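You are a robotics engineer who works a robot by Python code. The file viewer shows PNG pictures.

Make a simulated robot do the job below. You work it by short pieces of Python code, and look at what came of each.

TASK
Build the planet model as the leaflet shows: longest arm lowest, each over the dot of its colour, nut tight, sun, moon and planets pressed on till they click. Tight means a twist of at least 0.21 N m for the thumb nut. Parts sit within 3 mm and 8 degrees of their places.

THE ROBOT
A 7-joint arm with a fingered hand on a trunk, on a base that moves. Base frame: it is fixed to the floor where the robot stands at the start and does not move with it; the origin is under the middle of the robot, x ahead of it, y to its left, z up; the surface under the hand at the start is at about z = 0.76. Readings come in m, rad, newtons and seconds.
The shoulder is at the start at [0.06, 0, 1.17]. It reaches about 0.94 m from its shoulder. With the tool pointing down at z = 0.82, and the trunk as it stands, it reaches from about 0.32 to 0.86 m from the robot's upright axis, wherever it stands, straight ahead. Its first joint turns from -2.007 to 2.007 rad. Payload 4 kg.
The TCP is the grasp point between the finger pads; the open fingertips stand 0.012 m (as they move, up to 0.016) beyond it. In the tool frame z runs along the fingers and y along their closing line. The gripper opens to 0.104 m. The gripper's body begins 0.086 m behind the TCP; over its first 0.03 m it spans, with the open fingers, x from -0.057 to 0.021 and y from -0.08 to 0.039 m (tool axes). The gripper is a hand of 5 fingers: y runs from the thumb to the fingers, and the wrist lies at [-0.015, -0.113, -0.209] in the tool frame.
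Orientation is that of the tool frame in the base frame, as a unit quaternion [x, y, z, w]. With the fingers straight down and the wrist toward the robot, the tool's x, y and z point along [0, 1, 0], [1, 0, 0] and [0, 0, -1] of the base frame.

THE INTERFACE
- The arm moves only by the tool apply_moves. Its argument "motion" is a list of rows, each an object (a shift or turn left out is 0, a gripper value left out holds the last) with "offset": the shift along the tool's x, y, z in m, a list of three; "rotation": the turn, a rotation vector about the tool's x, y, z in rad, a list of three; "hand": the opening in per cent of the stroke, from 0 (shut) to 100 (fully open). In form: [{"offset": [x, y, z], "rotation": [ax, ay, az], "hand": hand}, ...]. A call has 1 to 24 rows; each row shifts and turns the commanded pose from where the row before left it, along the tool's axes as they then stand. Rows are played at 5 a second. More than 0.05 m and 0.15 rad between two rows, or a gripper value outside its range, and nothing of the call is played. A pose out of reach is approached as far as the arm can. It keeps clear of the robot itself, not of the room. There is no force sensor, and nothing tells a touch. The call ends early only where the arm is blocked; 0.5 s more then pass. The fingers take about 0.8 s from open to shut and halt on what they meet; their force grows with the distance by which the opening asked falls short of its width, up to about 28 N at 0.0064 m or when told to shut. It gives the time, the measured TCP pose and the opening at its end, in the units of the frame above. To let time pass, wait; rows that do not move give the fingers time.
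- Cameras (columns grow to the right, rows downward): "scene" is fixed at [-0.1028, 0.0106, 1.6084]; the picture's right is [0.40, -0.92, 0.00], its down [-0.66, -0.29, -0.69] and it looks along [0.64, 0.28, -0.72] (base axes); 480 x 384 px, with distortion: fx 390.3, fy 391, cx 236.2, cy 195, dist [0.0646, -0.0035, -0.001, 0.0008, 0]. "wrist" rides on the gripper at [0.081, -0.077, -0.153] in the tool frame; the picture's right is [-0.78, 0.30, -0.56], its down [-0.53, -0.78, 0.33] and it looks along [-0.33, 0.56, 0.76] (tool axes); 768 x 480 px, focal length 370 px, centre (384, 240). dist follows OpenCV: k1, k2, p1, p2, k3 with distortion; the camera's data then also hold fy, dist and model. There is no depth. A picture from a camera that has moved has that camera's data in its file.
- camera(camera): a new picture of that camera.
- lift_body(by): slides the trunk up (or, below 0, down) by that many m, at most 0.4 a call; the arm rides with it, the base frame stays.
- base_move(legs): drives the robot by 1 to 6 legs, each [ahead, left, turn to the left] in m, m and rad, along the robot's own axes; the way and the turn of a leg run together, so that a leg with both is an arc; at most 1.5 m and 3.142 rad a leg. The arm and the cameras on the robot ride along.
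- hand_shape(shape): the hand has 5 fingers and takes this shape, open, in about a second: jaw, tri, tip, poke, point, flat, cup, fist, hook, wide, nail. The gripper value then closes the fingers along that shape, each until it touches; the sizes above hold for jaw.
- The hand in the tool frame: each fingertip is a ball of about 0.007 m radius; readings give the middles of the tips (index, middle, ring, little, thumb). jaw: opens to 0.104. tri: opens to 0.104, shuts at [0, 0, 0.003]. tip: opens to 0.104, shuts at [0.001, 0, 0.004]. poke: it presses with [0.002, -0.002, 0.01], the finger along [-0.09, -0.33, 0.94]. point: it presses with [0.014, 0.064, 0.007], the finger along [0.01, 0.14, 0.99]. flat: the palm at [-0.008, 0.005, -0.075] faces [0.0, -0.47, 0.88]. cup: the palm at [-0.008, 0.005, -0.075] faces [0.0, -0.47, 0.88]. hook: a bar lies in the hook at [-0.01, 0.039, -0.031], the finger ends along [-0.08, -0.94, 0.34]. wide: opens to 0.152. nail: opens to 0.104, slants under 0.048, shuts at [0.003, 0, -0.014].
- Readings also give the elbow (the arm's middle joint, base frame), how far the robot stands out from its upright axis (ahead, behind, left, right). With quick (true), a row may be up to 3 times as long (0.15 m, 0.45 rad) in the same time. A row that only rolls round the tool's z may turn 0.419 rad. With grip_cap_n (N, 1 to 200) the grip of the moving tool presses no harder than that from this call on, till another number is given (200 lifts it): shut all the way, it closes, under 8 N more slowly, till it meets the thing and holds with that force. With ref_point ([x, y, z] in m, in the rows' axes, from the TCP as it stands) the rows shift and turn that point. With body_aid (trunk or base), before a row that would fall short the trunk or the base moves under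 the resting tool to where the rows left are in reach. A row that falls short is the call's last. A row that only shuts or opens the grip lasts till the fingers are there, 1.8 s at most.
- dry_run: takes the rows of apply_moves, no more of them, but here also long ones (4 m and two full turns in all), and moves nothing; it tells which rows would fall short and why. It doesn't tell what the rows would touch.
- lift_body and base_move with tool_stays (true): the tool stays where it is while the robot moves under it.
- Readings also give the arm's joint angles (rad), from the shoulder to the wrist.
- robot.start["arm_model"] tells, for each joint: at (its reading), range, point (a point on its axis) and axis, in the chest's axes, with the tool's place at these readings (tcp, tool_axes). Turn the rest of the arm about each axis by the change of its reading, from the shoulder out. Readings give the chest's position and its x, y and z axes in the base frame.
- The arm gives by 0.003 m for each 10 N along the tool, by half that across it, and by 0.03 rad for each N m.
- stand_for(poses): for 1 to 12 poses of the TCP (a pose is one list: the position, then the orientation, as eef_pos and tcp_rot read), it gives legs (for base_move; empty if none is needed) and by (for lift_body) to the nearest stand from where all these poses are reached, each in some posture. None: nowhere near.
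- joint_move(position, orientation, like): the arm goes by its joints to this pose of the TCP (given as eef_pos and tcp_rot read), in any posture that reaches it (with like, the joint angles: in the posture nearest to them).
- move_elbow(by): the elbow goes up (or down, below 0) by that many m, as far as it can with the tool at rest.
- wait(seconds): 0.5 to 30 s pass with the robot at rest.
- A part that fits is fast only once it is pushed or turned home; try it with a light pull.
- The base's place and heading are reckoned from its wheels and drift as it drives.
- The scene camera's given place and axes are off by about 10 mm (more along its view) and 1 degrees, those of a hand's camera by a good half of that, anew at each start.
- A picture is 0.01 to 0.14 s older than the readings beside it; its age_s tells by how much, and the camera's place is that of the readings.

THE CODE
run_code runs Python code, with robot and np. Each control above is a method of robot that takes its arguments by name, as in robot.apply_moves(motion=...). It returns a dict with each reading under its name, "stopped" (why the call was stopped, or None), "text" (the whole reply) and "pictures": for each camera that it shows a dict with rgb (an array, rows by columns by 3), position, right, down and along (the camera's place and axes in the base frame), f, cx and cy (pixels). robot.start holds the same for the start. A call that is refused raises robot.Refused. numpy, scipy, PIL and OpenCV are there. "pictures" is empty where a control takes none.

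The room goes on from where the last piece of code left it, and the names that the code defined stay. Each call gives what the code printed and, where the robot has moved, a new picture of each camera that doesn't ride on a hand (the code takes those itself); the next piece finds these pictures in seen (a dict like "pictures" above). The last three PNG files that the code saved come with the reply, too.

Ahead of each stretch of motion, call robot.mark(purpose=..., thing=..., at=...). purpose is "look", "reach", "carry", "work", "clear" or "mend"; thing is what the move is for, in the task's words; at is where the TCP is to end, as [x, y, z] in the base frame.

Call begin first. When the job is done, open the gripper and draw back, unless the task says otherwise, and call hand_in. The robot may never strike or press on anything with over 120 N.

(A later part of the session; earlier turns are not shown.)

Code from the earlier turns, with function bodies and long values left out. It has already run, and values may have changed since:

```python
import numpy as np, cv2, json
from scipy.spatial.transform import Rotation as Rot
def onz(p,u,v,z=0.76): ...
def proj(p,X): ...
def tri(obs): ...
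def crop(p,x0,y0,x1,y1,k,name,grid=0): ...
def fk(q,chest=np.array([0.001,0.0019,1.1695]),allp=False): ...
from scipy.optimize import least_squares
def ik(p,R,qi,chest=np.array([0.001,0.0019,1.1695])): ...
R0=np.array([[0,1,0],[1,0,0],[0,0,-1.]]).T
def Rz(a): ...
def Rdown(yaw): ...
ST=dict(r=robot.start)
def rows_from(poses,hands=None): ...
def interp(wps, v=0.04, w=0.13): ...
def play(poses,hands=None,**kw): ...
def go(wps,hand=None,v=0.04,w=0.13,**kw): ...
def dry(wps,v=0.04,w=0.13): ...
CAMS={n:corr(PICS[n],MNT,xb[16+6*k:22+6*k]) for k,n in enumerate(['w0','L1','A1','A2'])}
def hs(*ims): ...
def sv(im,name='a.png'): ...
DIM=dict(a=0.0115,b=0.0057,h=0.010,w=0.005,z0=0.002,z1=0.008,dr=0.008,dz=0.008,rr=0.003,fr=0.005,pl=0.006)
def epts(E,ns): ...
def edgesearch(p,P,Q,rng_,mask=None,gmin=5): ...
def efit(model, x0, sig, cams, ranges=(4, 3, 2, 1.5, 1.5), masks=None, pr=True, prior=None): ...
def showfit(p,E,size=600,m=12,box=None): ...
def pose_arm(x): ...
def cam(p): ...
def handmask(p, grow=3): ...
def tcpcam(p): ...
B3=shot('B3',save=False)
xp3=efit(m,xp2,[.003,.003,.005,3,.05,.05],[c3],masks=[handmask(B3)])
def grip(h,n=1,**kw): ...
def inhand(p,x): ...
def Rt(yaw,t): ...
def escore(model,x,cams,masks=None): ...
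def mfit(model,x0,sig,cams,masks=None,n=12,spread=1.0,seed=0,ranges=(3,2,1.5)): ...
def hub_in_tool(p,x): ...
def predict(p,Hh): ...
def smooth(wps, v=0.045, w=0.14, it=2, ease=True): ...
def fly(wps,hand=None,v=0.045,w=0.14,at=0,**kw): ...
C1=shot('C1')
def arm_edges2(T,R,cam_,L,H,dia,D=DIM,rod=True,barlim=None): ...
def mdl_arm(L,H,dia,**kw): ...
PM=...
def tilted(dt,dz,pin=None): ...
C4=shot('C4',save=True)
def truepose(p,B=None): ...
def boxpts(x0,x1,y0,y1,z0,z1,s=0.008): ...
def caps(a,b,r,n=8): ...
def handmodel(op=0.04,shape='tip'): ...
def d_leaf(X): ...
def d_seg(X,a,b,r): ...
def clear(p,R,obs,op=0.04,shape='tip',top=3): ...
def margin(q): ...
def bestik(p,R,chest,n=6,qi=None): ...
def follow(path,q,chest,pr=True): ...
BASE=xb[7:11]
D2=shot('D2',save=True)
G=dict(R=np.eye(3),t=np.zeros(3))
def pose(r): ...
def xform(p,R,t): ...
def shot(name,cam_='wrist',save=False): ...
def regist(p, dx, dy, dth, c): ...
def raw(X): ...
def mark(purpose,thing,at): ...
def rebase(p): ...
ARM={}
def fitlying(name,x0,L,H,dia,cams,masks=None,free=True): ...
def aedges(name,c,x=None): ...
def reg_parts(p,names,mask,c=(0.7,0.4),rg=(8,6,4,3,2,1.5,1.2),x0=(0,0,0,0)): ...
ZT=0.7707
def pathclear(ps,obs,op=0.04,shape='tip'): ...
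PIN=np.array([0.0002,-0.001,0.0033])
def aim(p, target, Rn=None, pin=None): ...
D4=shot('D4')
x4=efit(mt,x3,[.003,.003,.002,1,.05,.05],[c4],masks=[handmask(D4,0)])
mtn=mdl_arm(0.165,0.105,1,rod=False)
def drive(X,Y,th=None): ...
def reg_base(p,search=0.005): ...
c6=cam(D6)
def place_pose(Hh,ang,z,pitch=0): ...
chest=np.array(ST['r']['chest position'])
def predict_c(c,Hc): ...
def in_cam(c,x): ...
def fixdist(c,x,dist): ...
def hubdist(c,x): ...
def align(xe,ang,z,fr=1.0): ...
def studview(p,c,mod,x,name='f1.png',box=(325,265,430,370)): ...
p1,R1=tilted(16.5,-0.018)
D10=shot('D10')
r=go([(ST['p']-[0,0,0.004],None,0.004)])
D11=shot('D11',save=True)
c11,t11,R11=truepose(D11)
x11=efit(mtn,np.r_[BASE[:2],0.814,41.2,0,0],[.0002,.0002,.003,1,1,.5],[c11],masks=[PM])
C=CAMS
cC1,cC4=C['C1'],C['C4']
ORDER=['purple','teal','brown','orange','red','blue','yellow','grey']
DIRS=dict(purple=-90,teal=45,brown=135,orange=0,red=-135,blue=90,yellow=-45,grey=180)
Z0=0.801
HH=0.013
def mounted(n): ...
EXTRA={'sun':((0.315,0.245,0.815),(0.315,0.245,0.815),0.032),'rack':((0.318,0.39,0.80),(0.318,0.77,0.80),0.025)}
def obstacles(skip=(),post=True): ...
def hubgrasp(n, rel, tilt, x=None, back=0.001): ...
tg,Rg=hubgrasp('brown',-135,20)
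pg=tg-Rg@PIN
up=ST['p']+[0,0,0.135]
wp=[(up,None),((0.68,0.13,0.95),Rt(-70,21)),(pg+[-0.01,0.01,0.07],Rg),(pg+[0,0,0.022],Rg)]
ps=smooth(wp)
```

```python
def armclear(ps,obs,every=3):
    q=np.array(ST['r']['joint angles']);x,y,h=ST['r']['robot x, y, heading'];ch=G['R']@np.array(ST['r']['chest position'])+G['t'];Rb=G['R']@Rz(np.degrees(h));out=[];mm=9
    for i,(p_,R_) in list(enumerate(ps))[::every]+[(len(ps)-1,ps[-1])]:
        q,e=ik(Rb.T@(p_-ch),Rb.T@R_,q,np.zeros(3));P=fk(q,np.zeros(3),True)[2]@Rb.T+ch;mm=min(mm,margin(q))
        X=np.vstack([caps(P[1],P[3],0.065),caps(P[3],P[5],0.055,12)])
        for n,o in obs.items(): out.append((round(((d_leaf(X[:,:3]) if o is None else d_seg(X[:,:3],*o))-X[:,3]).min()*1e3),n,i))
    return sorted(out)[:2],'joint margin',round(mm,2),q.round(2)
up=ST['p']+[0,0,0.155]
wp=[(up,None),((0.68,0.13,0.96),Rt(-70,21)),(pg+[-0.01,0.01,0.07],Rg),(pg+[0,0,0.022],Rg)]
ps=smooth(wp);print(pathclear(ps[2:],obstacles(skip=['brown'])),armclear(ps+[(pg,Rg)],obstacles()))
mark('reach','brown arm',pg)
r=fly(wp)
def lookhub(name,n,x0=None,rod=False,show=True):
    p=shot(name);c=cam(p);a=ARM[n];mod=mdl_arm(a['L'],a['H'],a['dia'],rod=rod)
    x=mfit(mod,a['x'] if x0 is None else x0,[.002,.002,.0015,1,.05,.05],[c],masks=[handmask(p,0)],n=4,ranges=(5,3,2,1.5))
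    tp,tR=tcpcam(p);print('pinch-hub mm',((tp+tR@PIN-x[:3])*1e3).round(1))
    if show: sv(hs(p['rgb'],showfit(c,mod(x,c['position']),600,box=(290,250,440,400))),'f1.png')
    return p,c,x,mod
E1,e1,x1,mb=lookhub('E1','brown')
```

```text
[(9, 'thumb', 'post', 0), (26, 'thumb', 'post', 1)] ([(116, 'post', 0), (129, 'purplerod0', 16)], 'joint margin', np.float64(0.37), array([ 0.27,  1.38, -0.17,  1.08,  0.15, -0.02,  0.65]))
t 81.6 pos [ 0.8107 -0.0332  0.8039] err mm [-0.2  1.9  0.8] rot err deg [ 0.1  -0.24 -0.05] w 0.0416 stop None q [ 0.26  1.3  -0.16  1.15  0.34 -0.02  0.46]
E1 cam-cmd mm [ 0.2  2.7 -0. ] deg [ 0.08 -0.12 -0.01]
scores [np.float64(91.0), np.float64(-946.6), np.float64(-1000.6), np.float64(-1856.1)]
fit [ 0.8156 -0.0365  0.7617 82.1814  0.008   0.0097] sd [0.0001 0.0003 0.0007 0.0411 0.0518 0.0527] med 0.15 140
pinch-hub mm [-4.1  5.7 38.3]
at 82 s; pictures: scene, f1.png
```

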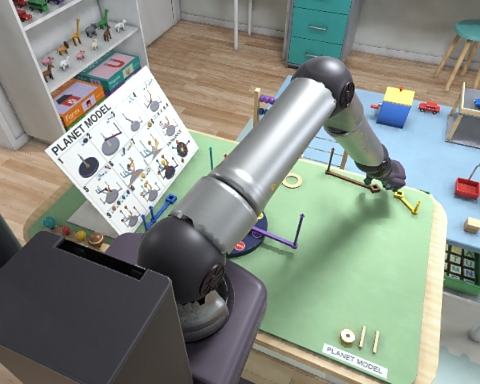

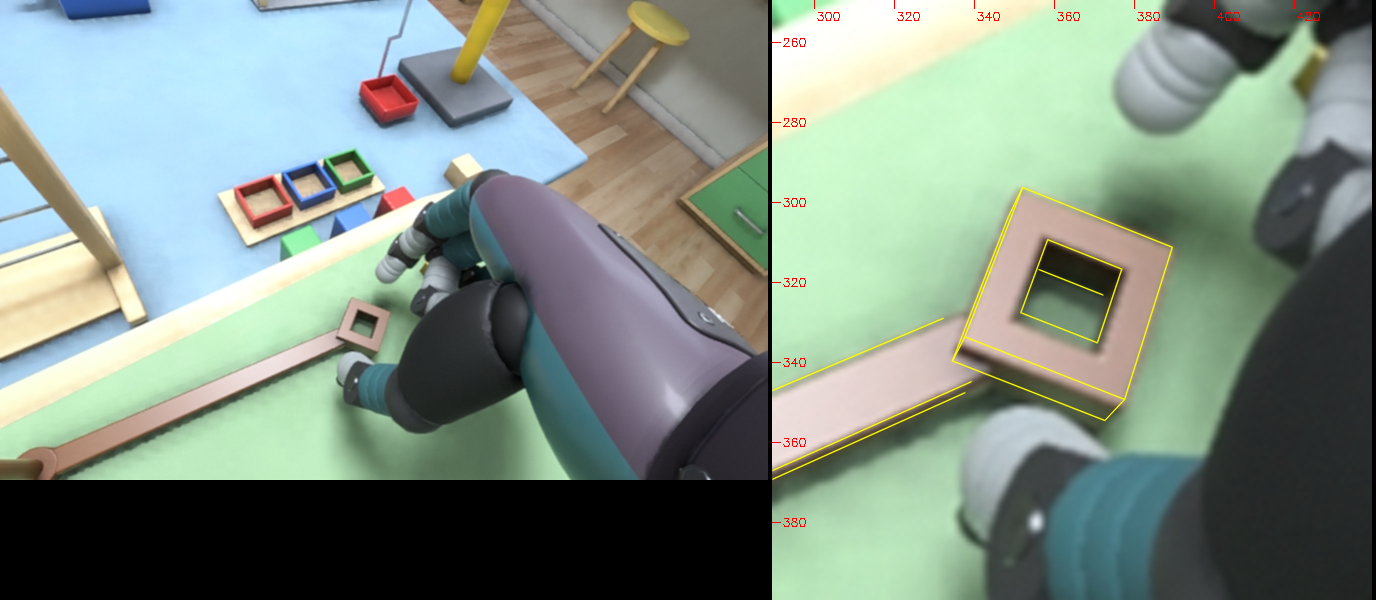

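```python
def efit(model,x0,sig,cams,ranges=(4,3,2,1.5,1.5),masks=None,pr=True,prior=None,ps=0.8):
    x0=np.array(x0,float);sig=np.array(sig,float);x=x0.copy();xp=x0 if prior is None else np.array(prior,float)
    for rg in ranges:
        D=[];fs=max(0.4,rg/4)
        for j,p in enumerate(cams):
            E=model(x,p['position']);ns=[int(np.clip(np.linalg.norm(np.diff(np.atleast_2d(proj(p,e[:2])),axis=0))/2.5,1,25)) for e in E]
            P,Q=epts(E,ns);D.append((len(E),ns)+edgesearch(p,P,Q,rg,None if masks is None else masks[j]))
        def f(y):
            xx=y*sig;o=[(xx-xp)/sig*ps]
            for p,(ne,ns,tg,n,w) in zip(cams,D):
                E=model(xx,p['position'])
                if len(E)!=ne: o.append(w*0.7);continue
                P,_=epts(E,ns);r_=((proj(p,P)-tg)*n).sum(1)*w;o.append(np.sign(r_)*fs*np.sqrt(np.log1p((r_/fs)**2)))
            return np.concatenate(o)
        s=least_squares(f,x/sig,max_nfev=15);x=s.x*sig
    r=s.fun[len(x):];r=r[r!=0];sd=np.sqrt(np.diag(np.linalg.pinv(s.jac.T@s.jac)))*sig*0.4
    if pr: print('fit',x,'sd',sd,'med',np.median(np.abs(r)).round(2),len(r))
    return x
def mfit(model,x0,sig,cams,masks=None,n=12,spread=1.0,seed=0,ranges=(3,2,1.5)):
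    rg=np.random.default_rng(seed);res=[]
    for k in range(n):
        xs=np.array(x0,float)+(0 if k==0 else spread*rg.normal(0,1,len(x0))*np.array(sig)*0.6)
        try: x=efit(model,xs,sig,cams,ranges=ranges,masks=masks,pr=False,prior=x0)
        except Exception as e: continue
        res.append((escore(model,x,cams,masks)-1.0*np.sum(((x-x0)/sig)**2),x))
    res.sort(key=lambda a:-a[0]);print('scores',[int(a[0]) for a in res[:5]])
    return efit(model,res[0][1],sig,cams,ranges=(1.5,1.2),masks=masks,prior=x0)
def lookhub(name,n,x0=None,rod=False,show=True,p=None):
    p=p or shot(name);c=cam(p);a=ARM[n];mod=mdl_arm(a['L'],a['H'],a['dia'],rod=rod);x0=(a['x'] if x0 is None else x0).copy();x0[2]=ZT+0.0003
    x=mfit(mod,x0,[.003,.003,.0008,1,.05,.05],[c],masks=[handmask(p,0)],n=10,ranges=(4,3,2,1.5))
    tp,tR=tcpcam(p);print('pinch-hub mm',((tp+tR@PIN-x[:3])*1e3).round(1))
    if show: sv(hs(p['rgb'],showfit(c,mod(x,c['position']),600,box=(290,250,440,400))),'f1.png')
    return p,c,x,mod
E1,e1,x1,mb=lookhub('E1','brown',p=E1)
```

```text
scores [112, 111, 111, 108, 97]
fit [ 0.8143 -0.0326  0.7706 82.1002  0.0067  0.0024] sd [0.0001 0.0001 0.0003 0.0366 0.025  0.025 ] med 0.24 165
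pinch-hub mm [-2.8  1.7 29.4]
at 82 s; pictures: f1.png
```

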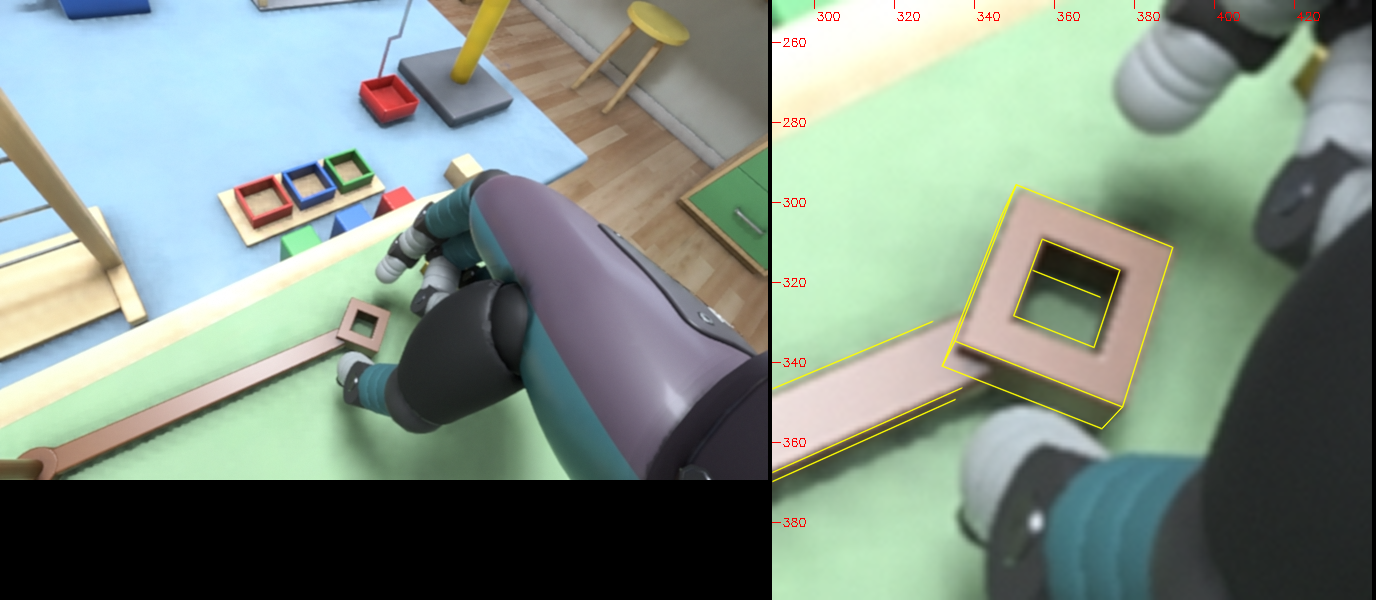

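```python
def dimfit(c,x,n,mask):
    def mm(y,cp):
        D=dict(DIM);D.update(a=y[4],b=y[5],h=y[6],w=y[7],z1=y[8]);T,R=pose_arm(np.r_[y[:4],0,0]);return arm_edges2(T,R,cp,ARM[n]['L'],ARM[n]['H'],ARM[n]['dia'],D,rod=False)
    y=efit(mm,list(x[:4])+[.0117,.006,.0125,.0048,.006],[.002,.002,.0001,1,.001,.001,.001,.001,.001],[c],masks=[mask],ranges=(2.5,2,1.5,1.2));return y,mm
y,mm=dimfit(e1,x1,'brown',handmask(E1,0))
dimfit(cam(D4),x4,'teal',handmask(D4,0));dimfit(cam(B3),xp3,'purple',handmask(B3,0))
print(np.linalg.norm((onz(e1,37,462,ZT+.006)-y[:3])[:2]))
sv(hs(crop(E1,320,285,400,365,10,None,10),showfit(e1,mm(y,e1['position']),800,box=(320,285,400,365))),'f1.png')
```

```text
fit [ 0.8141 -0.0324  0.7706 82.1863  0.0119  0.0064  0.0121  0.0047  0.0073] sd [0.     0.0001 0.     0.0431 0.     0.0001 0.0002 0.     0.0003] med 0.17 180
fit [  0.8149   0.6136   0.7724 -89.0113   0.0119   0.0062   0.0119   0.0049   0.0061] sd [0.     0.0001 0.     0.0253 0.     0.     0.0002 0.     0.0005] med 0.1 188
fit [ 0.3086 -0.0055  0.7721 89.8111  0.0119  0.0062  0.0117  0.0049  0.0066] sd [0.0001 0.     0.     0.0404 0.     0.     0.0001 0.0001 0.0002] med 0.1 204
0.1431499558104157
at 82 s; pictures: f1.png
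```

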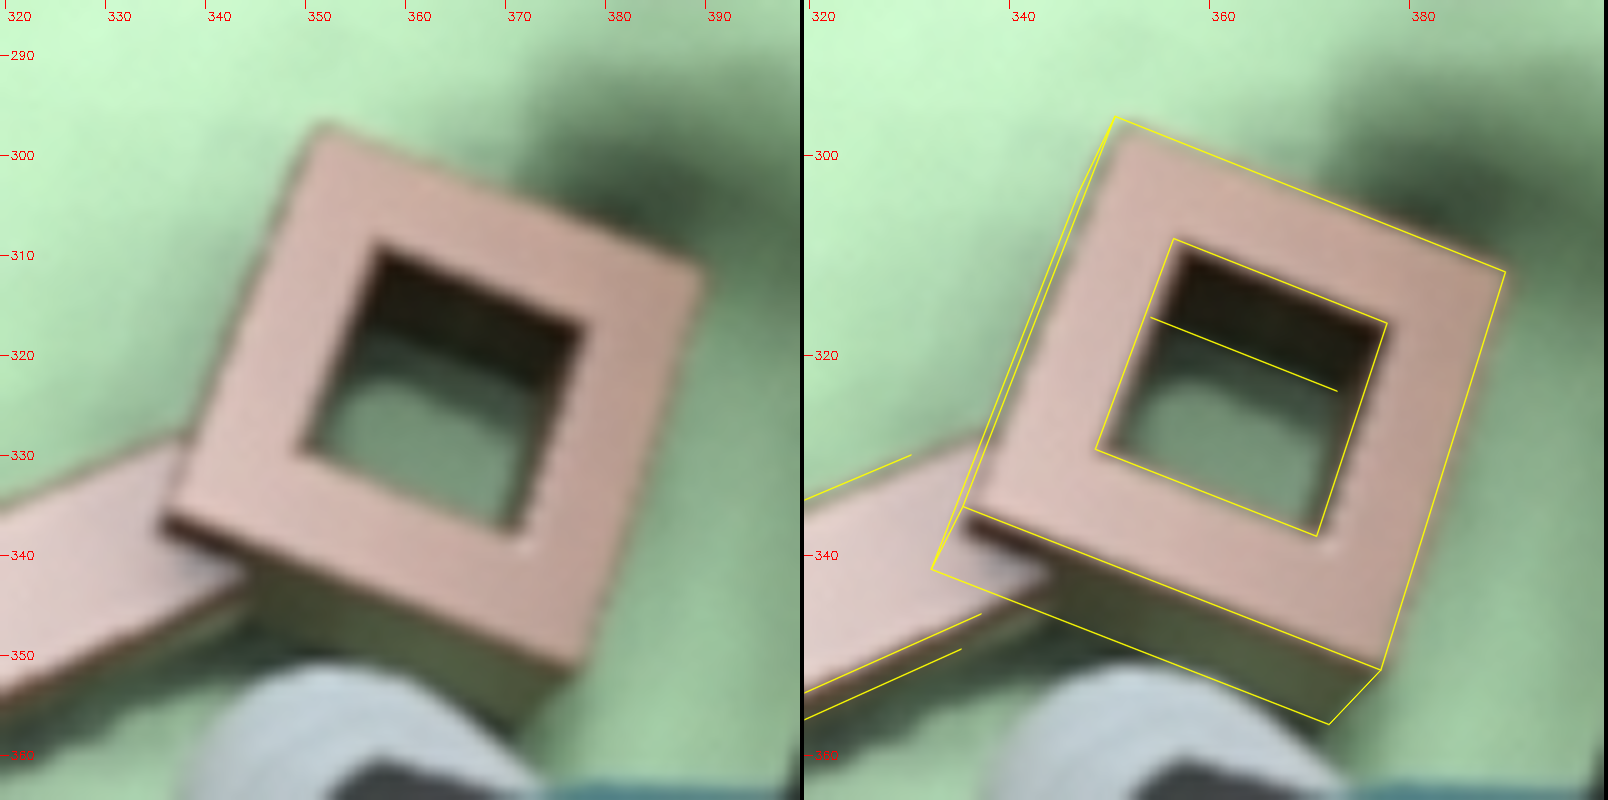

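```python
DIM.update(b=0.0062)
def pick_hub(tag,n,p,x,rel,tilt,back=0.001,lift=0.05):
    tg,Rg=hubgrasp(n,rel,tilt,x,back);pg=aim(p,tg,Rg)
    go([(pg+[0,0,0.008],Rg,0.015),(pg,Rg,0.008)])
    p2,c2,x2,mod=lookhub(tag+'a',n,x,show=False);tp,tR=tcpcam(p2);e=hubgrasp(n,rel,tilt,x2,back)[0]-(tp+tR@PIN);print('left to go',(e*1e3).round(1))
    assert np.abs(e).max()<0.004
    if np.abs(e).max()>0.0013: play([(ST['p']+e*0.8,ST['R'])]*2,[None,0])
    else: grip(0)
    print(ST['r']['fingertips'])
    mark('carry',n+' arm',np.r_[BASE[:2],Z0+HH*ORDER.index(n)+0.011])
    fly([(ST['p']+[0,0,lift],None)],v=0.02)
    p3=shot(tag+'b');c3=cam(p3);x0=predict(p3,(np.array([0.0,-0.001,0])+Rg.T@(x2[:3]-hubgrasp(n,rel,tilt,x2,back)[0])+PIN*[1,0,1],hub_in_tool(p2,x2)[1]))
    x3=mfit(mod,x0,[.001,.001,.0008,2,3,2],[c3],masks=[PM],n=8,ranges=(4,3,2,1.5));print('in hand',inhand(p3,x3),'dist',hubdist(c3,x3))
    sv(showfit(c3,mod(x3,c3['position']),1300),'f1.png')
    return p3,c3,x3,mod
E1,e1,x1,mb=lookhub('E1','brown',p=E1,show=False)
E3,e3,x3,mb=pick_hub('E2','brown',E1,x1,-135,20)
```

```text
scores [116, 115, 112, 112, 103]
fit [ 0.8142 -0.0325  0.7706 82.009   0.0044  0.0019] sd [0.0001 0.0001 0.0003 0.0357 0.0249 0.025 ] med 0.19 163
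pinch-hub mm [-2.7  1.7 29.4]
t 82.5 pos [ 0.8122 -0.0355  0.7829] err mm [-0.5  1.9  1.8] rot err deg [ 0.1  -0.24 -0.2 ] w 0.0416 stop None q [ 0.28  1.36 -0.16  1.1   0.33 -0.03  0.46]
E2a cam-cmd mm [0.1 2.2 0.4] deg [ 0.21 -0.1  -0.09]
scores [122, 117, 116, 115, 112]
fit [ 0.8146 -0.0319  0.7703 82.2395  0.0076  0.0046] sd [0.0001 0.0001 0.0003 0.0311 0.0249 0.0249] med 0.16 183
pinch-hub mm [-1.2 -1.6  8.1]
left to go [ 0.4  1.  -0.7]
t 84.2 pos [ 0.8125 -0.0367  0.7833] err mm [-0.2  0.7  2.2] rot err deg [ 0.1  -0.24 -0.2 ] w 0.0186 stop None q [ 0.28  1.36 -0.16  1.1   0.33 -0.02  0.46]
[[0.002, 0.0141, 0.0034], [-0.0091, -0.0044, -0.0505], [-0.0253, -0.0069, -0.0587], [-0.0363, -0.0075, -0.0658], [-0.0051, -0.0171, 0.0019]]
t 85.6 pos [ 0.8138 -0.0361  0.8294] err mm [ 1.1  1.3 -1.7] rot err deg [-0.04 -0.17 -0.21] w 0.017 stop None q [ 0.26  1.25 -0.18  1.17  0.34  0.02  0.46]
E2b cam-cmd mm [ 0.5  1.5 -0.9] deg [ 0.07 -0.12 -0.15]
scores [51, 50, 43, 32, 23]
fit [ 0.8154 -0.0322  0.8201 79.7558  1.4515 -0.8571] sd [0.     0.0001 0.0003 0.1186 0.4492 0.3212] med 0.3 104
in hand (array([ 0.0002, -0.0016,  0.0109]), array([-1.5808, -0.5853,  0.0109])) dist 0.18733148400450564
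at 86 s; pictures: scene, f1.png
```

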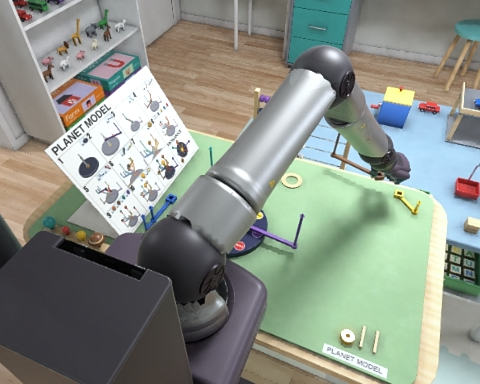

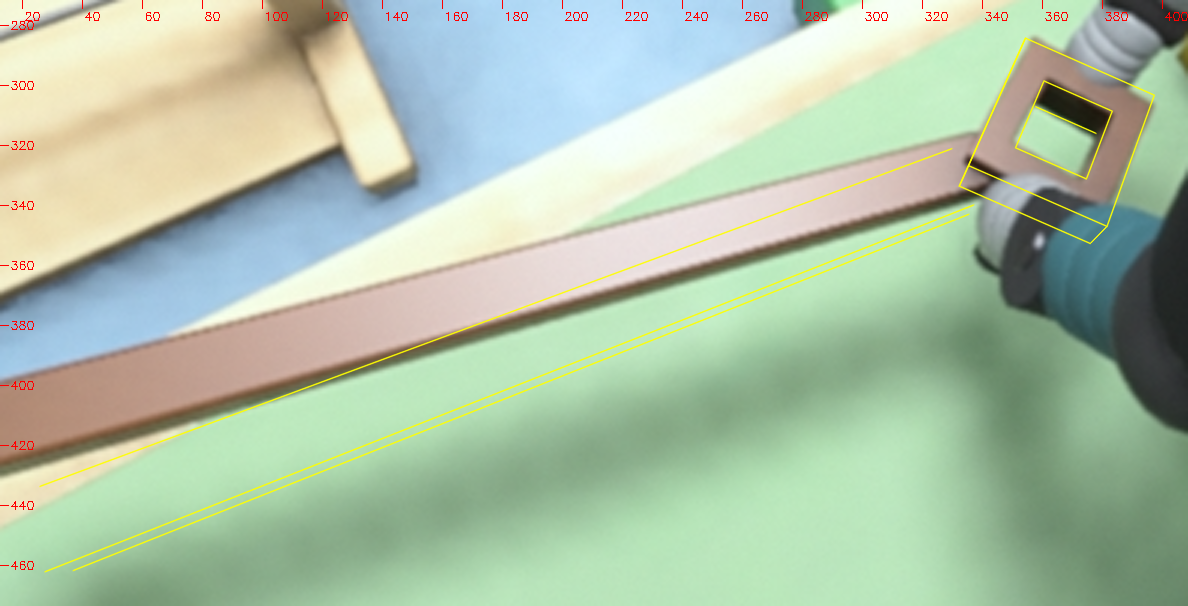

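```python
print(ST['r']['fingertips']);Sx=shot('S','scene')
x0=x3.copy();x0[3]-=5
x3=mfit(mb,x0,[.0012,.0012,.0008,4,5,3],[e3],masks=[PM],n=14,ranges=(6,4,3,2,1.5));print('in hand',inhand(E3,x3),'dist',hubdist(e3,x3))
mbf=mdl_arm(0.1446,0.0924,1)
sv(hs(showfit(e3,mb(x3,e3['position']),1300),showfit(Sx,mbf(x3,Sx['position']),600,m=15)),'f1.png');sv(crop(E3,310,270,420,375,8,None,10),'f2.png')
```

```text
[[0.0012, 0.015, 0.0031], [-0.0089, -0.0021, -0.0587], [-0.0241, -0.0041, -0.0658], [-0.0373, -0.007, -0.0701], [0.0027, -0.018, 0.0023]]
scores [146, 125, 123, 122, 121]
fit [ 0.8158 -0.0316  0.8204 74.8671 -1.7768 -1.4415] sd [0.0001 0.0001 0.0003 0.0757 0.275  0.2777] med 0.13 181
in hand (array([ 0.0009, -0.0019,  0.0108]), array([ 1.3388, -1.8552, -0.0224])) dist 0.18697475300771962
at 86 s; pictures: f1.png, f2.png
```

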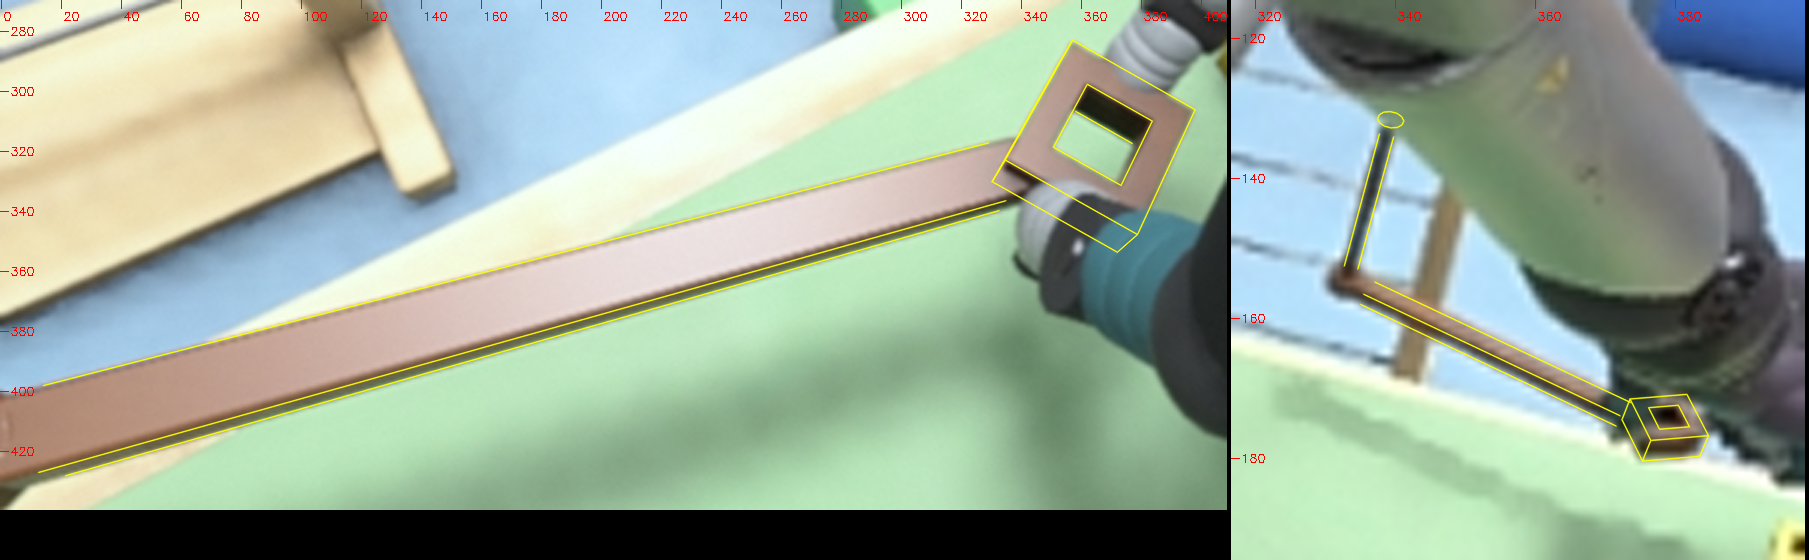

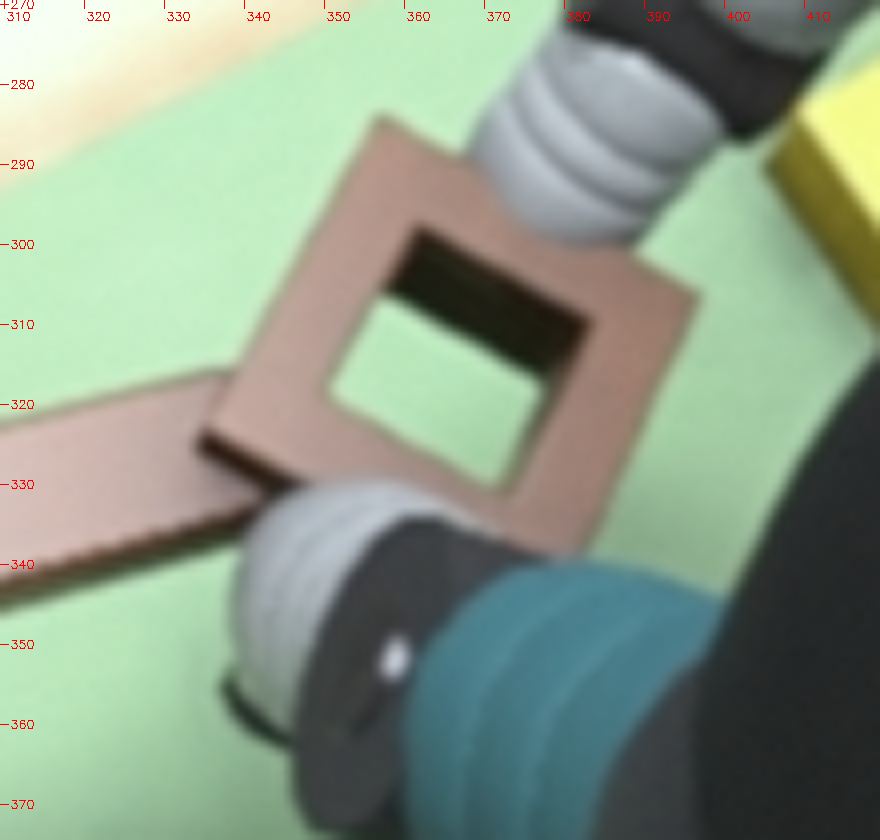

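```python
def hover_post(tag,n,p,c,x,mod,via,tiltadd=0,z=0.948):
    Hh=hub_in_tool(p,x);pP,RP=place_pose(Hh,BASE[3]+DIRS[n],z);pP=pP-[0,0.001,0.0005]
    print('place yaw/tilt',Rot.from_matrix(R0.T@Rz(0)@RP).as_euler('ZYX',degrees=True),'up in tool',RP[2])
    wp=via+[(pP+[0,0,0.022],RP),(pP,RP)];ps=smooth(wp);ob=obstacles(skip=[n]);print(len(ps),pathclear(ps,ob,0.018),armclear(ps,ob))
    t=robot.dry_run(motion=rows_from(interp(wp+[(pP-[0,0,z-Z0-HH*ORDER.index(n)],RP)],3,6)))['text'];assert t.startswith('every'),t
    fly(wp)
    return measure_held(tag,n,mod,in_cam(c,x),hubdist(c,x))
def measure_held(tag,n,mod,Hc,dist,p=None,sig=(.001,.001,.001,2,3,2)):
    p2=p or shot(tag);c2,_,_=truepose(p2);Sx=shot('S','scene')
    x2=mfit(mod,predict_c(c2,Hc),sig,[c2],masks=[PM],n=8,ranges=(4,3,2,1.5));print('dist',hubdist(c2,x2),dist);x2=fixdist(c2,x2,dist)
    print('hub',x2,'off mm',((x2[:2]-BASE[:2])*1e3).round(1),'yaw off',(x2[3]-BASE[3]-DIRS[n]+180)%360-180)
    a=ARM[n];sv(hs(showfit(c2,mod(x2,c2['position']),1300),showfit(Sx,aedges(n,Sx['position'],x2),600,m=20)),'f1.png')
    return p2,c2,x2
Rm=Rt(-25,20)
E4,e4,x4=hover_post('E4','brown',E3,e3,x3,mb,[((0.79,0.0,0.90),None),((0.67,0.16,0.985),Rm)])
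```

```text
place yaw/tilt [-3.25   17.8496  0.0258] up in tool [ 0.3065 -0.0004 -0.9519]
13 [(14, 'thumb', 'post', 12), (26, 'thumb', 'post', 11)] ([(166, 'purplerod0', 0), (168, 'purplerod0', 3)], 'joint margin', np.float64(0.29), array([ 0.46,  0.52,  0.54,  2.37, -0.19, -0.32,  0.19]))
t 88.8 pos [0.5184 0.3004 0.9608] err mm [-1.   1.9  3.3] rot err deg [-0.03 -0.12 -0.09] w 0.0172 stop None q [ 0.49  0.52  0.58  2.37 -0.15 -0.31  0.15]
E4 cam-cmd mm [0.3 2.2 3.7] deg [-0.07 -0.02  0.13]
locate n 11 d mm/mrad [-0.13  0.11 -1.24  0.26  0.09 -2.2 ] rms 0.09
  true-cmd mm [0.1 2.2 2.5] true [0.5195 0.3007 0.9599]
scores [47, 47, 47, 47, 47]
fit [  0.5178   0.3042   0.9501 131.1435   1.7575  -0.7428] sd [0.0002 0.0001 0.0004 0.1165 0.4765 0.4602] med 0.25 94
dist 0.18690635101443728 0.18697475300771962
hub [  0.5178   0.3042   0.9501 131.1435   1.7575  -0.7428] off mm [0.5 0.6] yaw off -0.10045790728807447
at 89 s; pictures: scene, f1.png
```

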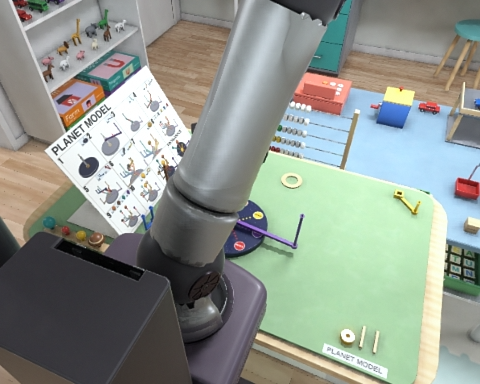

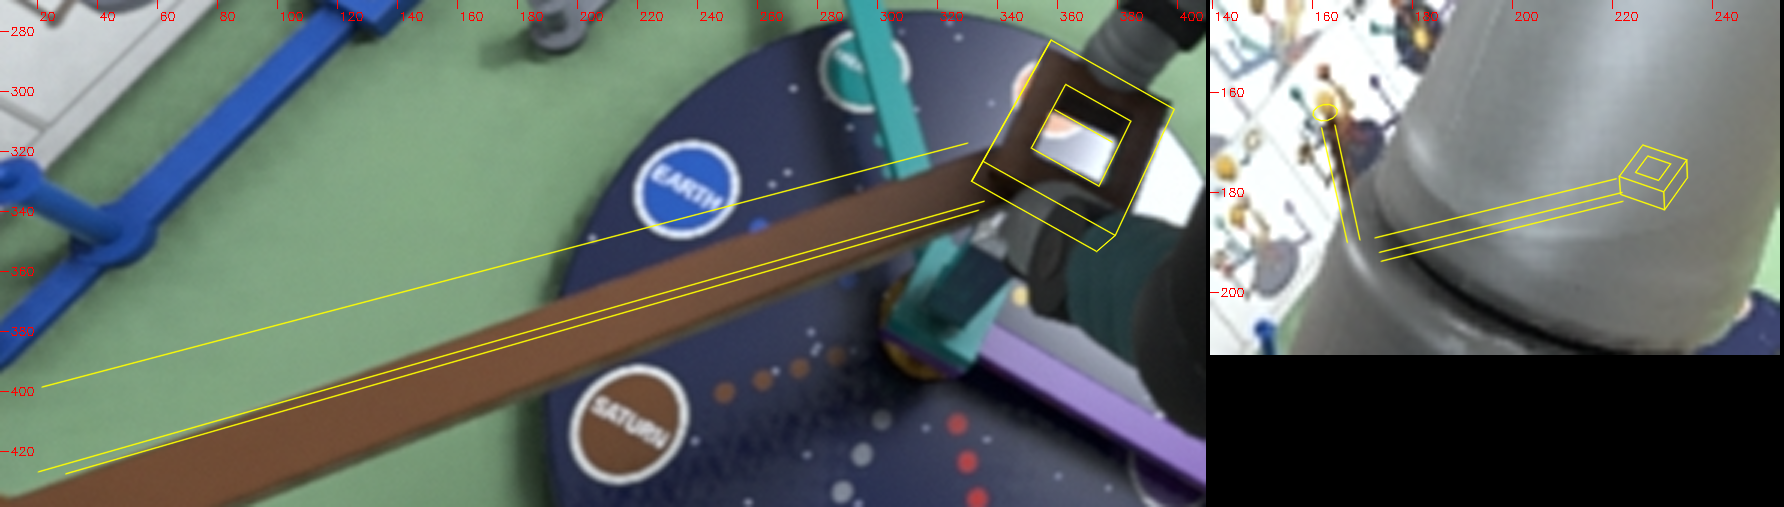

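```python
def yawfit(mod,x0,sig,cams,masks,span=10):
    sc=[]
    for dy in np.arange(-span,span+.1,0.5):
        x=x0.copy();x[3]+=dy;sc.append((escore(mod,x,cams,masks),dy))
    sc.sort(reverse=True);res=[];sg=np.array(sig,float);sg[3]=max(sg[3],span/2)
    for s_,dy in sc[:6]+[(0,d) for d in np.arange(-span,span+.1,span/3)]:
        x=x0.copy();x[3]+=dy
        x=efit(mod,x,sg,cams,ranges=(4,3,2,1.5),masks=masks,pr=False,prior=x0);res.append((escore(mod,x,cams,masks)-np.sum(((x-x0)/sg)**2),x))
    res.sort(key=lambda a:-a[0]);print('scores',[int(a[0]) for a in res[:5]])
    return efit(mod,res[0][1],sg,cams,ranges=(1.5,1.2),masks=masks,prior=x0)
def measure_held(tag,n,mod,Hc,dist,p=None,sig=(.001,.001,.001,2,3,2)):
    p2=p or shot(tag);c2,_,_=truepose(p2);Sx=shot('S','scene')
    x2=yawfit(mod,predict_c(c2,Hc),sig,[c2],[PM]);print('dist',hubdist(c2,x2),dist);x2=fixdist(c2,x2,dist)
    print('hub',x2,'off mm',((x2[:2]-BASE[:2])*1e3).round(1),'yaw off',(x2[3]-BASE[3]-DIRS[n]+180)%360-180)
    a=ARM[n];sv(hs(showfit(c2,mod(x2,c2['position']),1300),showfit(c2,mod(x2,c2['position']),600,box=(325,270,415,360))),'f1.png')
    return p2,c2,x2
E4,e4,x4=measure_held('E4','brown',mb,in_cam(e3,x3),0.1873,p=E4);print(ST['r']['fingertips'])
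```

```text
locate n 11 d mm/mrad [-0.13  0.11 -1.24  0.26  0.09 -2.2 ] rms 0.09
  true-cmd mm [0.1 2.2 2.5] true [0.5195 0.3007 0.9599]
scores [86, 84, 84, 62, 48]
fit [  0.5178   0.3042   0.9495 136.5027  -0.1697  -1.356 ] sd [0.0002 0.0001 0.0003 0.0931 0.4026 0.4355] med 0.22 151
dist 0.18756920587975134 0.1873
hub [  0.5177   0.3042   0.9497 136.5027  -0.1697  -1.356 ] off mm [0.4 0.7] yaw off 5.2587629698835485
[[0.0003, 0.0144, 0.0027], [-0.0089, -0.0021, -0.0587], [-0.0241, -0.0041, -0.0658], [-0.0373, -0.007, -0.0701], [0.0019, -0.0174, 0.0016]]
at 89 s; pictures: f1.png
```

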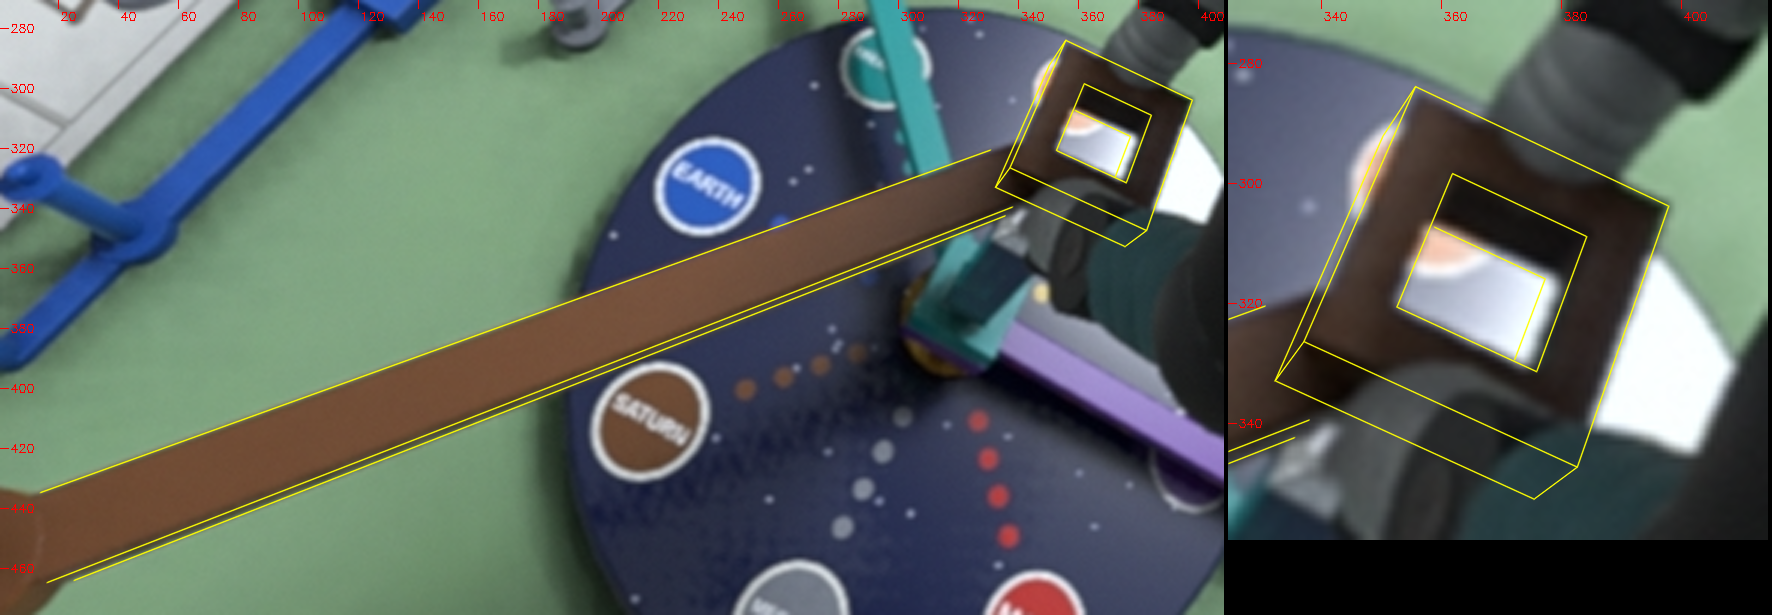

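```python
def onto_stud(tag,n,c,x,mod,dist,fr=0.8):
    p1,R1=align(x,BASE[3]+DIRS[n],0.940,fr);go([(p1,R1,0.008),(p1-[0,0,0.018],R1,0.006)],w=0.05)
    xs=x.copy();p2,c2,x2=measure_held(tag,n,mod,in_cam(c,x),dist,sig=(.0006,.0006,.0006,2,2,2));studview(p2,c2,mod,x2,'f2.png');return p2,c2,x2
E5,e5,x5=onto_stud('E5','brown',e4,x4,mb,0.1873)
```

```text
t 90.2 pos [0.5195 0.2994 0.9294] err mm [ 0.9  1.5 -0.4] rot err deg [ 0.06 -0.11  0.12] w 0.0172 stop None q [ 0.32  0.59  0.44  2.37  0.   -0.44  0.1 ]
E5 cam-cmd mm [1.5 1.5 0. ] deg [ 0.06 -0.16  0.2 ]
locate n 13 d mm/mrad [-1.56 -0.24  0.46  0.02  0.48 -0.15] rms 0.09
  true-cmd mm [-0.2  1.2  0.5] true [0.5184 0.2991 0.9302]
scores [86, 81, 81, 81, 81]
fit [  0.5169   0.3027   0.9197 131.3146  -0.9188  -0.6068] sd [0.0001 0.0001 0.0002 0.0879 0.4071 0.4318] med 0.2 145
dist 0.18767707647962606 0.1873
hub [  0.5167   0.3028   0.9201 131.3146  -0.9188  -0.6068] off mm [-0.6 -0.8] yaw off 0.07069279308083765
at 90 s; pictures: scene, f1.png, f2.png
```

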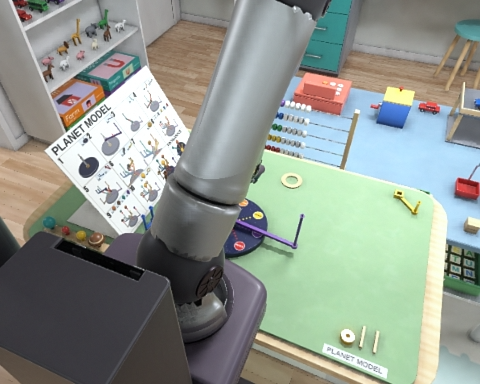

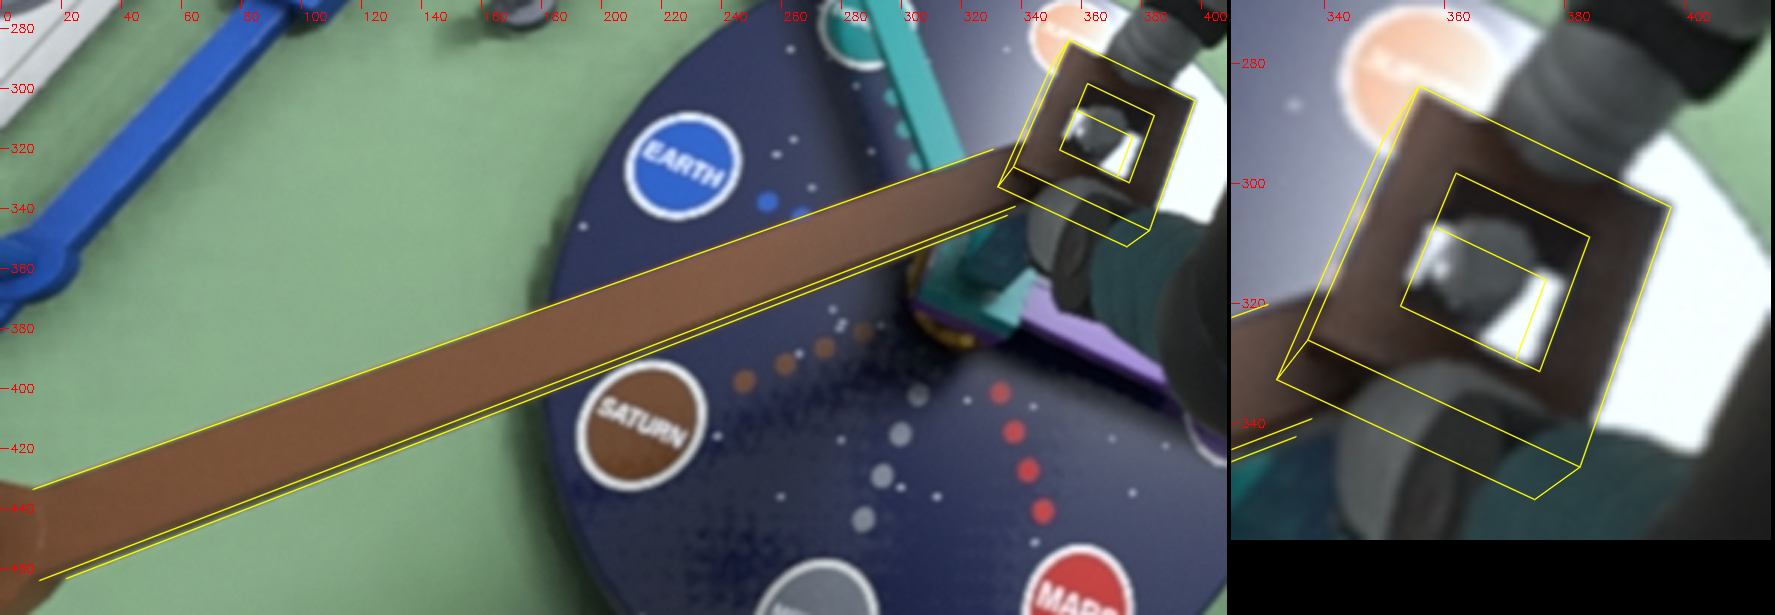

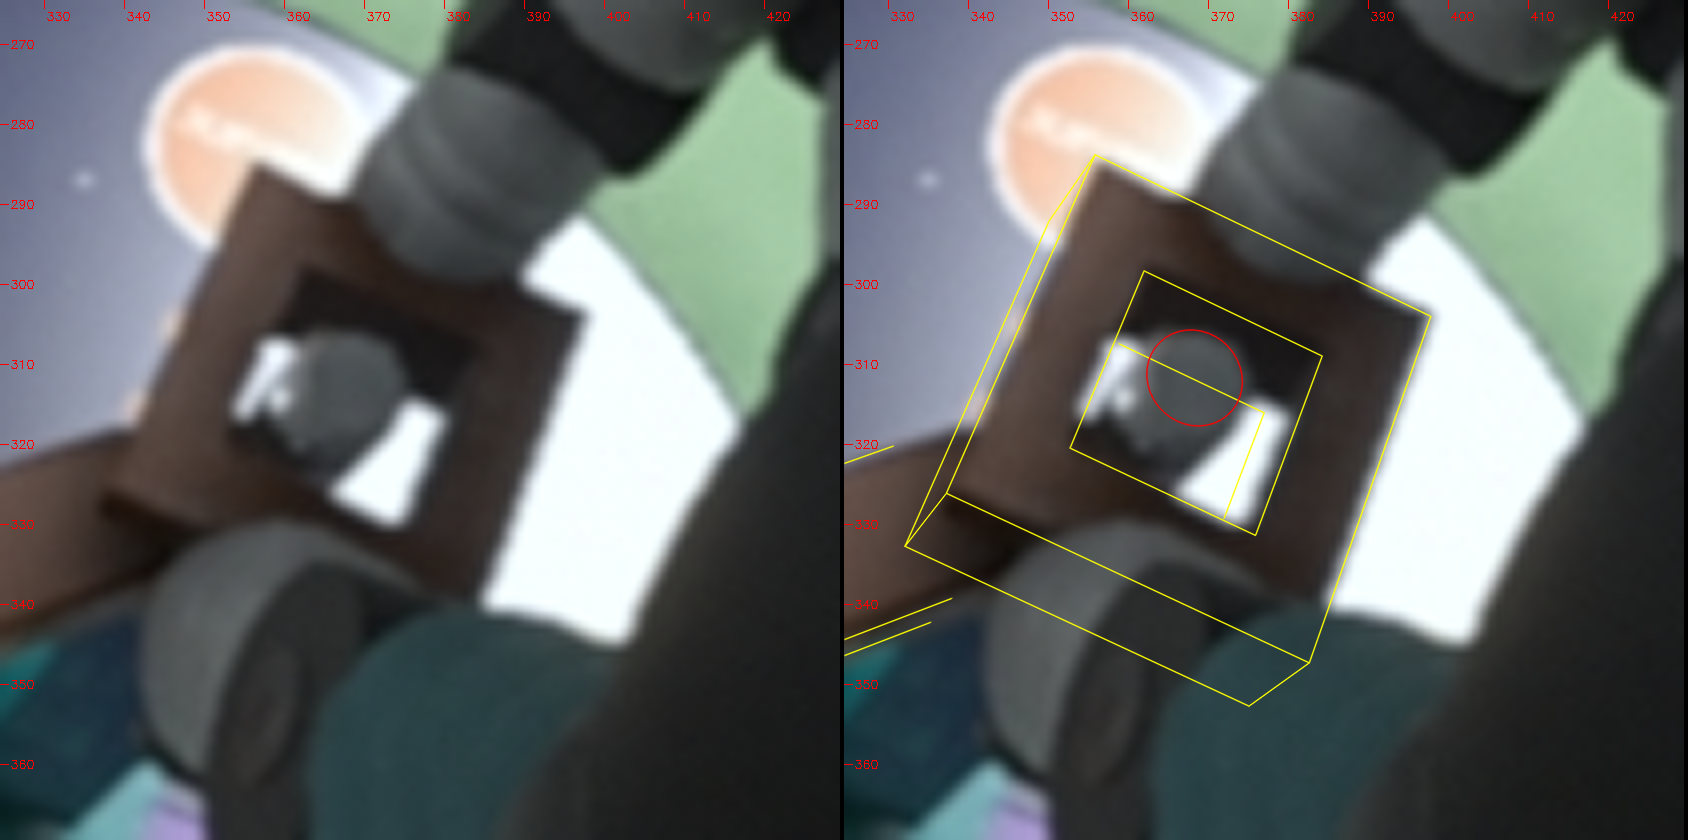

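```python
def tilt_now(): return np.degrees(np.arctan2(ST['R'][2,0],-ST['R'][2,2]))
def slide_home(tag,n,p,c,x,mod,tilt=23.5,seat=None):
    d=np.r_[(BASE[:2]-x[:2])*0.8,0];Hc=in_cam(c,x);k=ORDER.index(n);seat=seat or Z0+0.0004+0.0124*k
    z1=max(0.886,seat+0.004);e0=truepose(p)[1]-p['cp']
    go([(ST['p']+d+[0,0,-0.012],None,0.006),(ST['p']+d+[0,0,z1-x[2]],None,0.005)])
    p2=shot(tag+'a');c2,t2,_=truepose(p2);x2=predict_c(c2,Hc);x2f=efit(mod,x2,[.0006,.0006,.001,2,2,2],[c2],masks=[PM],ranges=(3,2,1.5));print('pred',x2)
    studview(p2,c2,mod,x2,'f2.png',box=(315,255,430,370))
    assert (t2-p2['cp']-e0)[2]<0.003 and abs(x2f[2]-x2[2])<0.0025,'not entered'
    dz=seat+0.002-x2[2]
    if dz<-0.003:
        dt=max(0,tilt-tilt_now()) if tilt else 0;s=max(dz,-0.018);p1,R1=tilted(dt,s);go([(p1,R1,0.007),(p1+[0,0,dz-s],R1,0.011)] if dz<s else [(p1,R1,0.007)],w=0.06)
        p3=shot(tag+'b');c3,t3,_=truepose(p3)
    go([(ST['p']-[0,0,0.004 if dz<-0.003 else 0.002-dz],None,0.004)])
    p4=shot(tag+'c');c4,t4,_=truepose(p4)
    x4=efit(mod,np.r_[BASE[:2],seat,BASE[3]+DIRS[n],0,0],[.0002,.0002,.003,1,1,.5],[c4],masks=[PM]);sv(showfit(c4,mod(x4,c4['position']),1300),'f1.png')
    return p4,c4,x4
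E6,e6,x6=slide_home('E6','brown',E5,e5,x5,mb)
```

```text
locate n 13 d mm/mrad [-1.56 -0.24  0.46  0.02  0.48 -0.15] rms 0.09
  true-cmd mm [-0.2  1.2  0.5] true [0.5184 0.2991 0.9302]
t 92.2 pos [0.5179 0.3009 0.8952] err mm [-1.1  2.4 -0.5] rot err deg [0.07 0.05 0.14] w 0.0172 stop None q [ 0.28  0.73  0.39  2.35 -0.   -0.54  0.07]
E6a cam-cmd mm [0.2 1.6 0.7] deg [-0.1  -0.03  0.19]
locate n 13 d mm/mrad [-0.54  1.02  0.08  0.44  0.29  0.05] rms 0.11
  true-cmd mm [-0.4  2.6  0.8] true [0.5187 0.3011 0.8965]
fit [  0.5169   0.3035   0.8854 131.141    0.6806   3.4972] sd [0.0002 0.0001 0.0003 0.0851 0.4263 0.4333] med 0.29 164
pred [  0.517    0.3048   0.8863 131.3096  -0.8938  -0.4257]
t 94.2 pos [0.5196 0.3    0.8392] err mm [0.6 1.8 1.7] rot err deg [ 0.32  0.02 -0.01] w 0.0175 stop None q [ 0.42  1.01  0.41  2.27 -0.22 -0.69  0.1 ]
E6b cam-cmd mm [-0.4  2.4  1.4] deg [0.17 0.12 0.05]
locate n 9 d mm/mrad [ 0.07 -0.16 -0.47  0.26 -0.08  0.55] rms 0.16
  true-cmd mm [-0.3  2.3  0.9] true [0.5188 0.3004 0.8384]
t 94.9 pos [0.5188 0.299  0.8378] err mm [-0.2  0.8  4.3] rot err deg [ 0.41 -0.08  0.06] w 0.0174 stop None q [ 0.42  1.02  0.4   2.27 -0.22 -0.69  0.1 ]
E6c cam-cmd mm [1.4 1.7 3.8] deg [ 0.23 -0.04  0.11]
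locate n 9 d mm/mrad [-1.32  0.6  -0.29  0.43  0.15 -0.16] rms 0.15
  true-cmd mm [0.1 2.4 3.5] true [0.5191 0.3005 0.837 ]
fit [  0.5174   0.3036   0.8265 132.0295  -0.0139   0.068 ] sd [0.0001 0.0001 0.0003 0.088  0.3376 0.2224] med 0.19 146
at 95 s; pictures: scene, f2.png, f1.png
```

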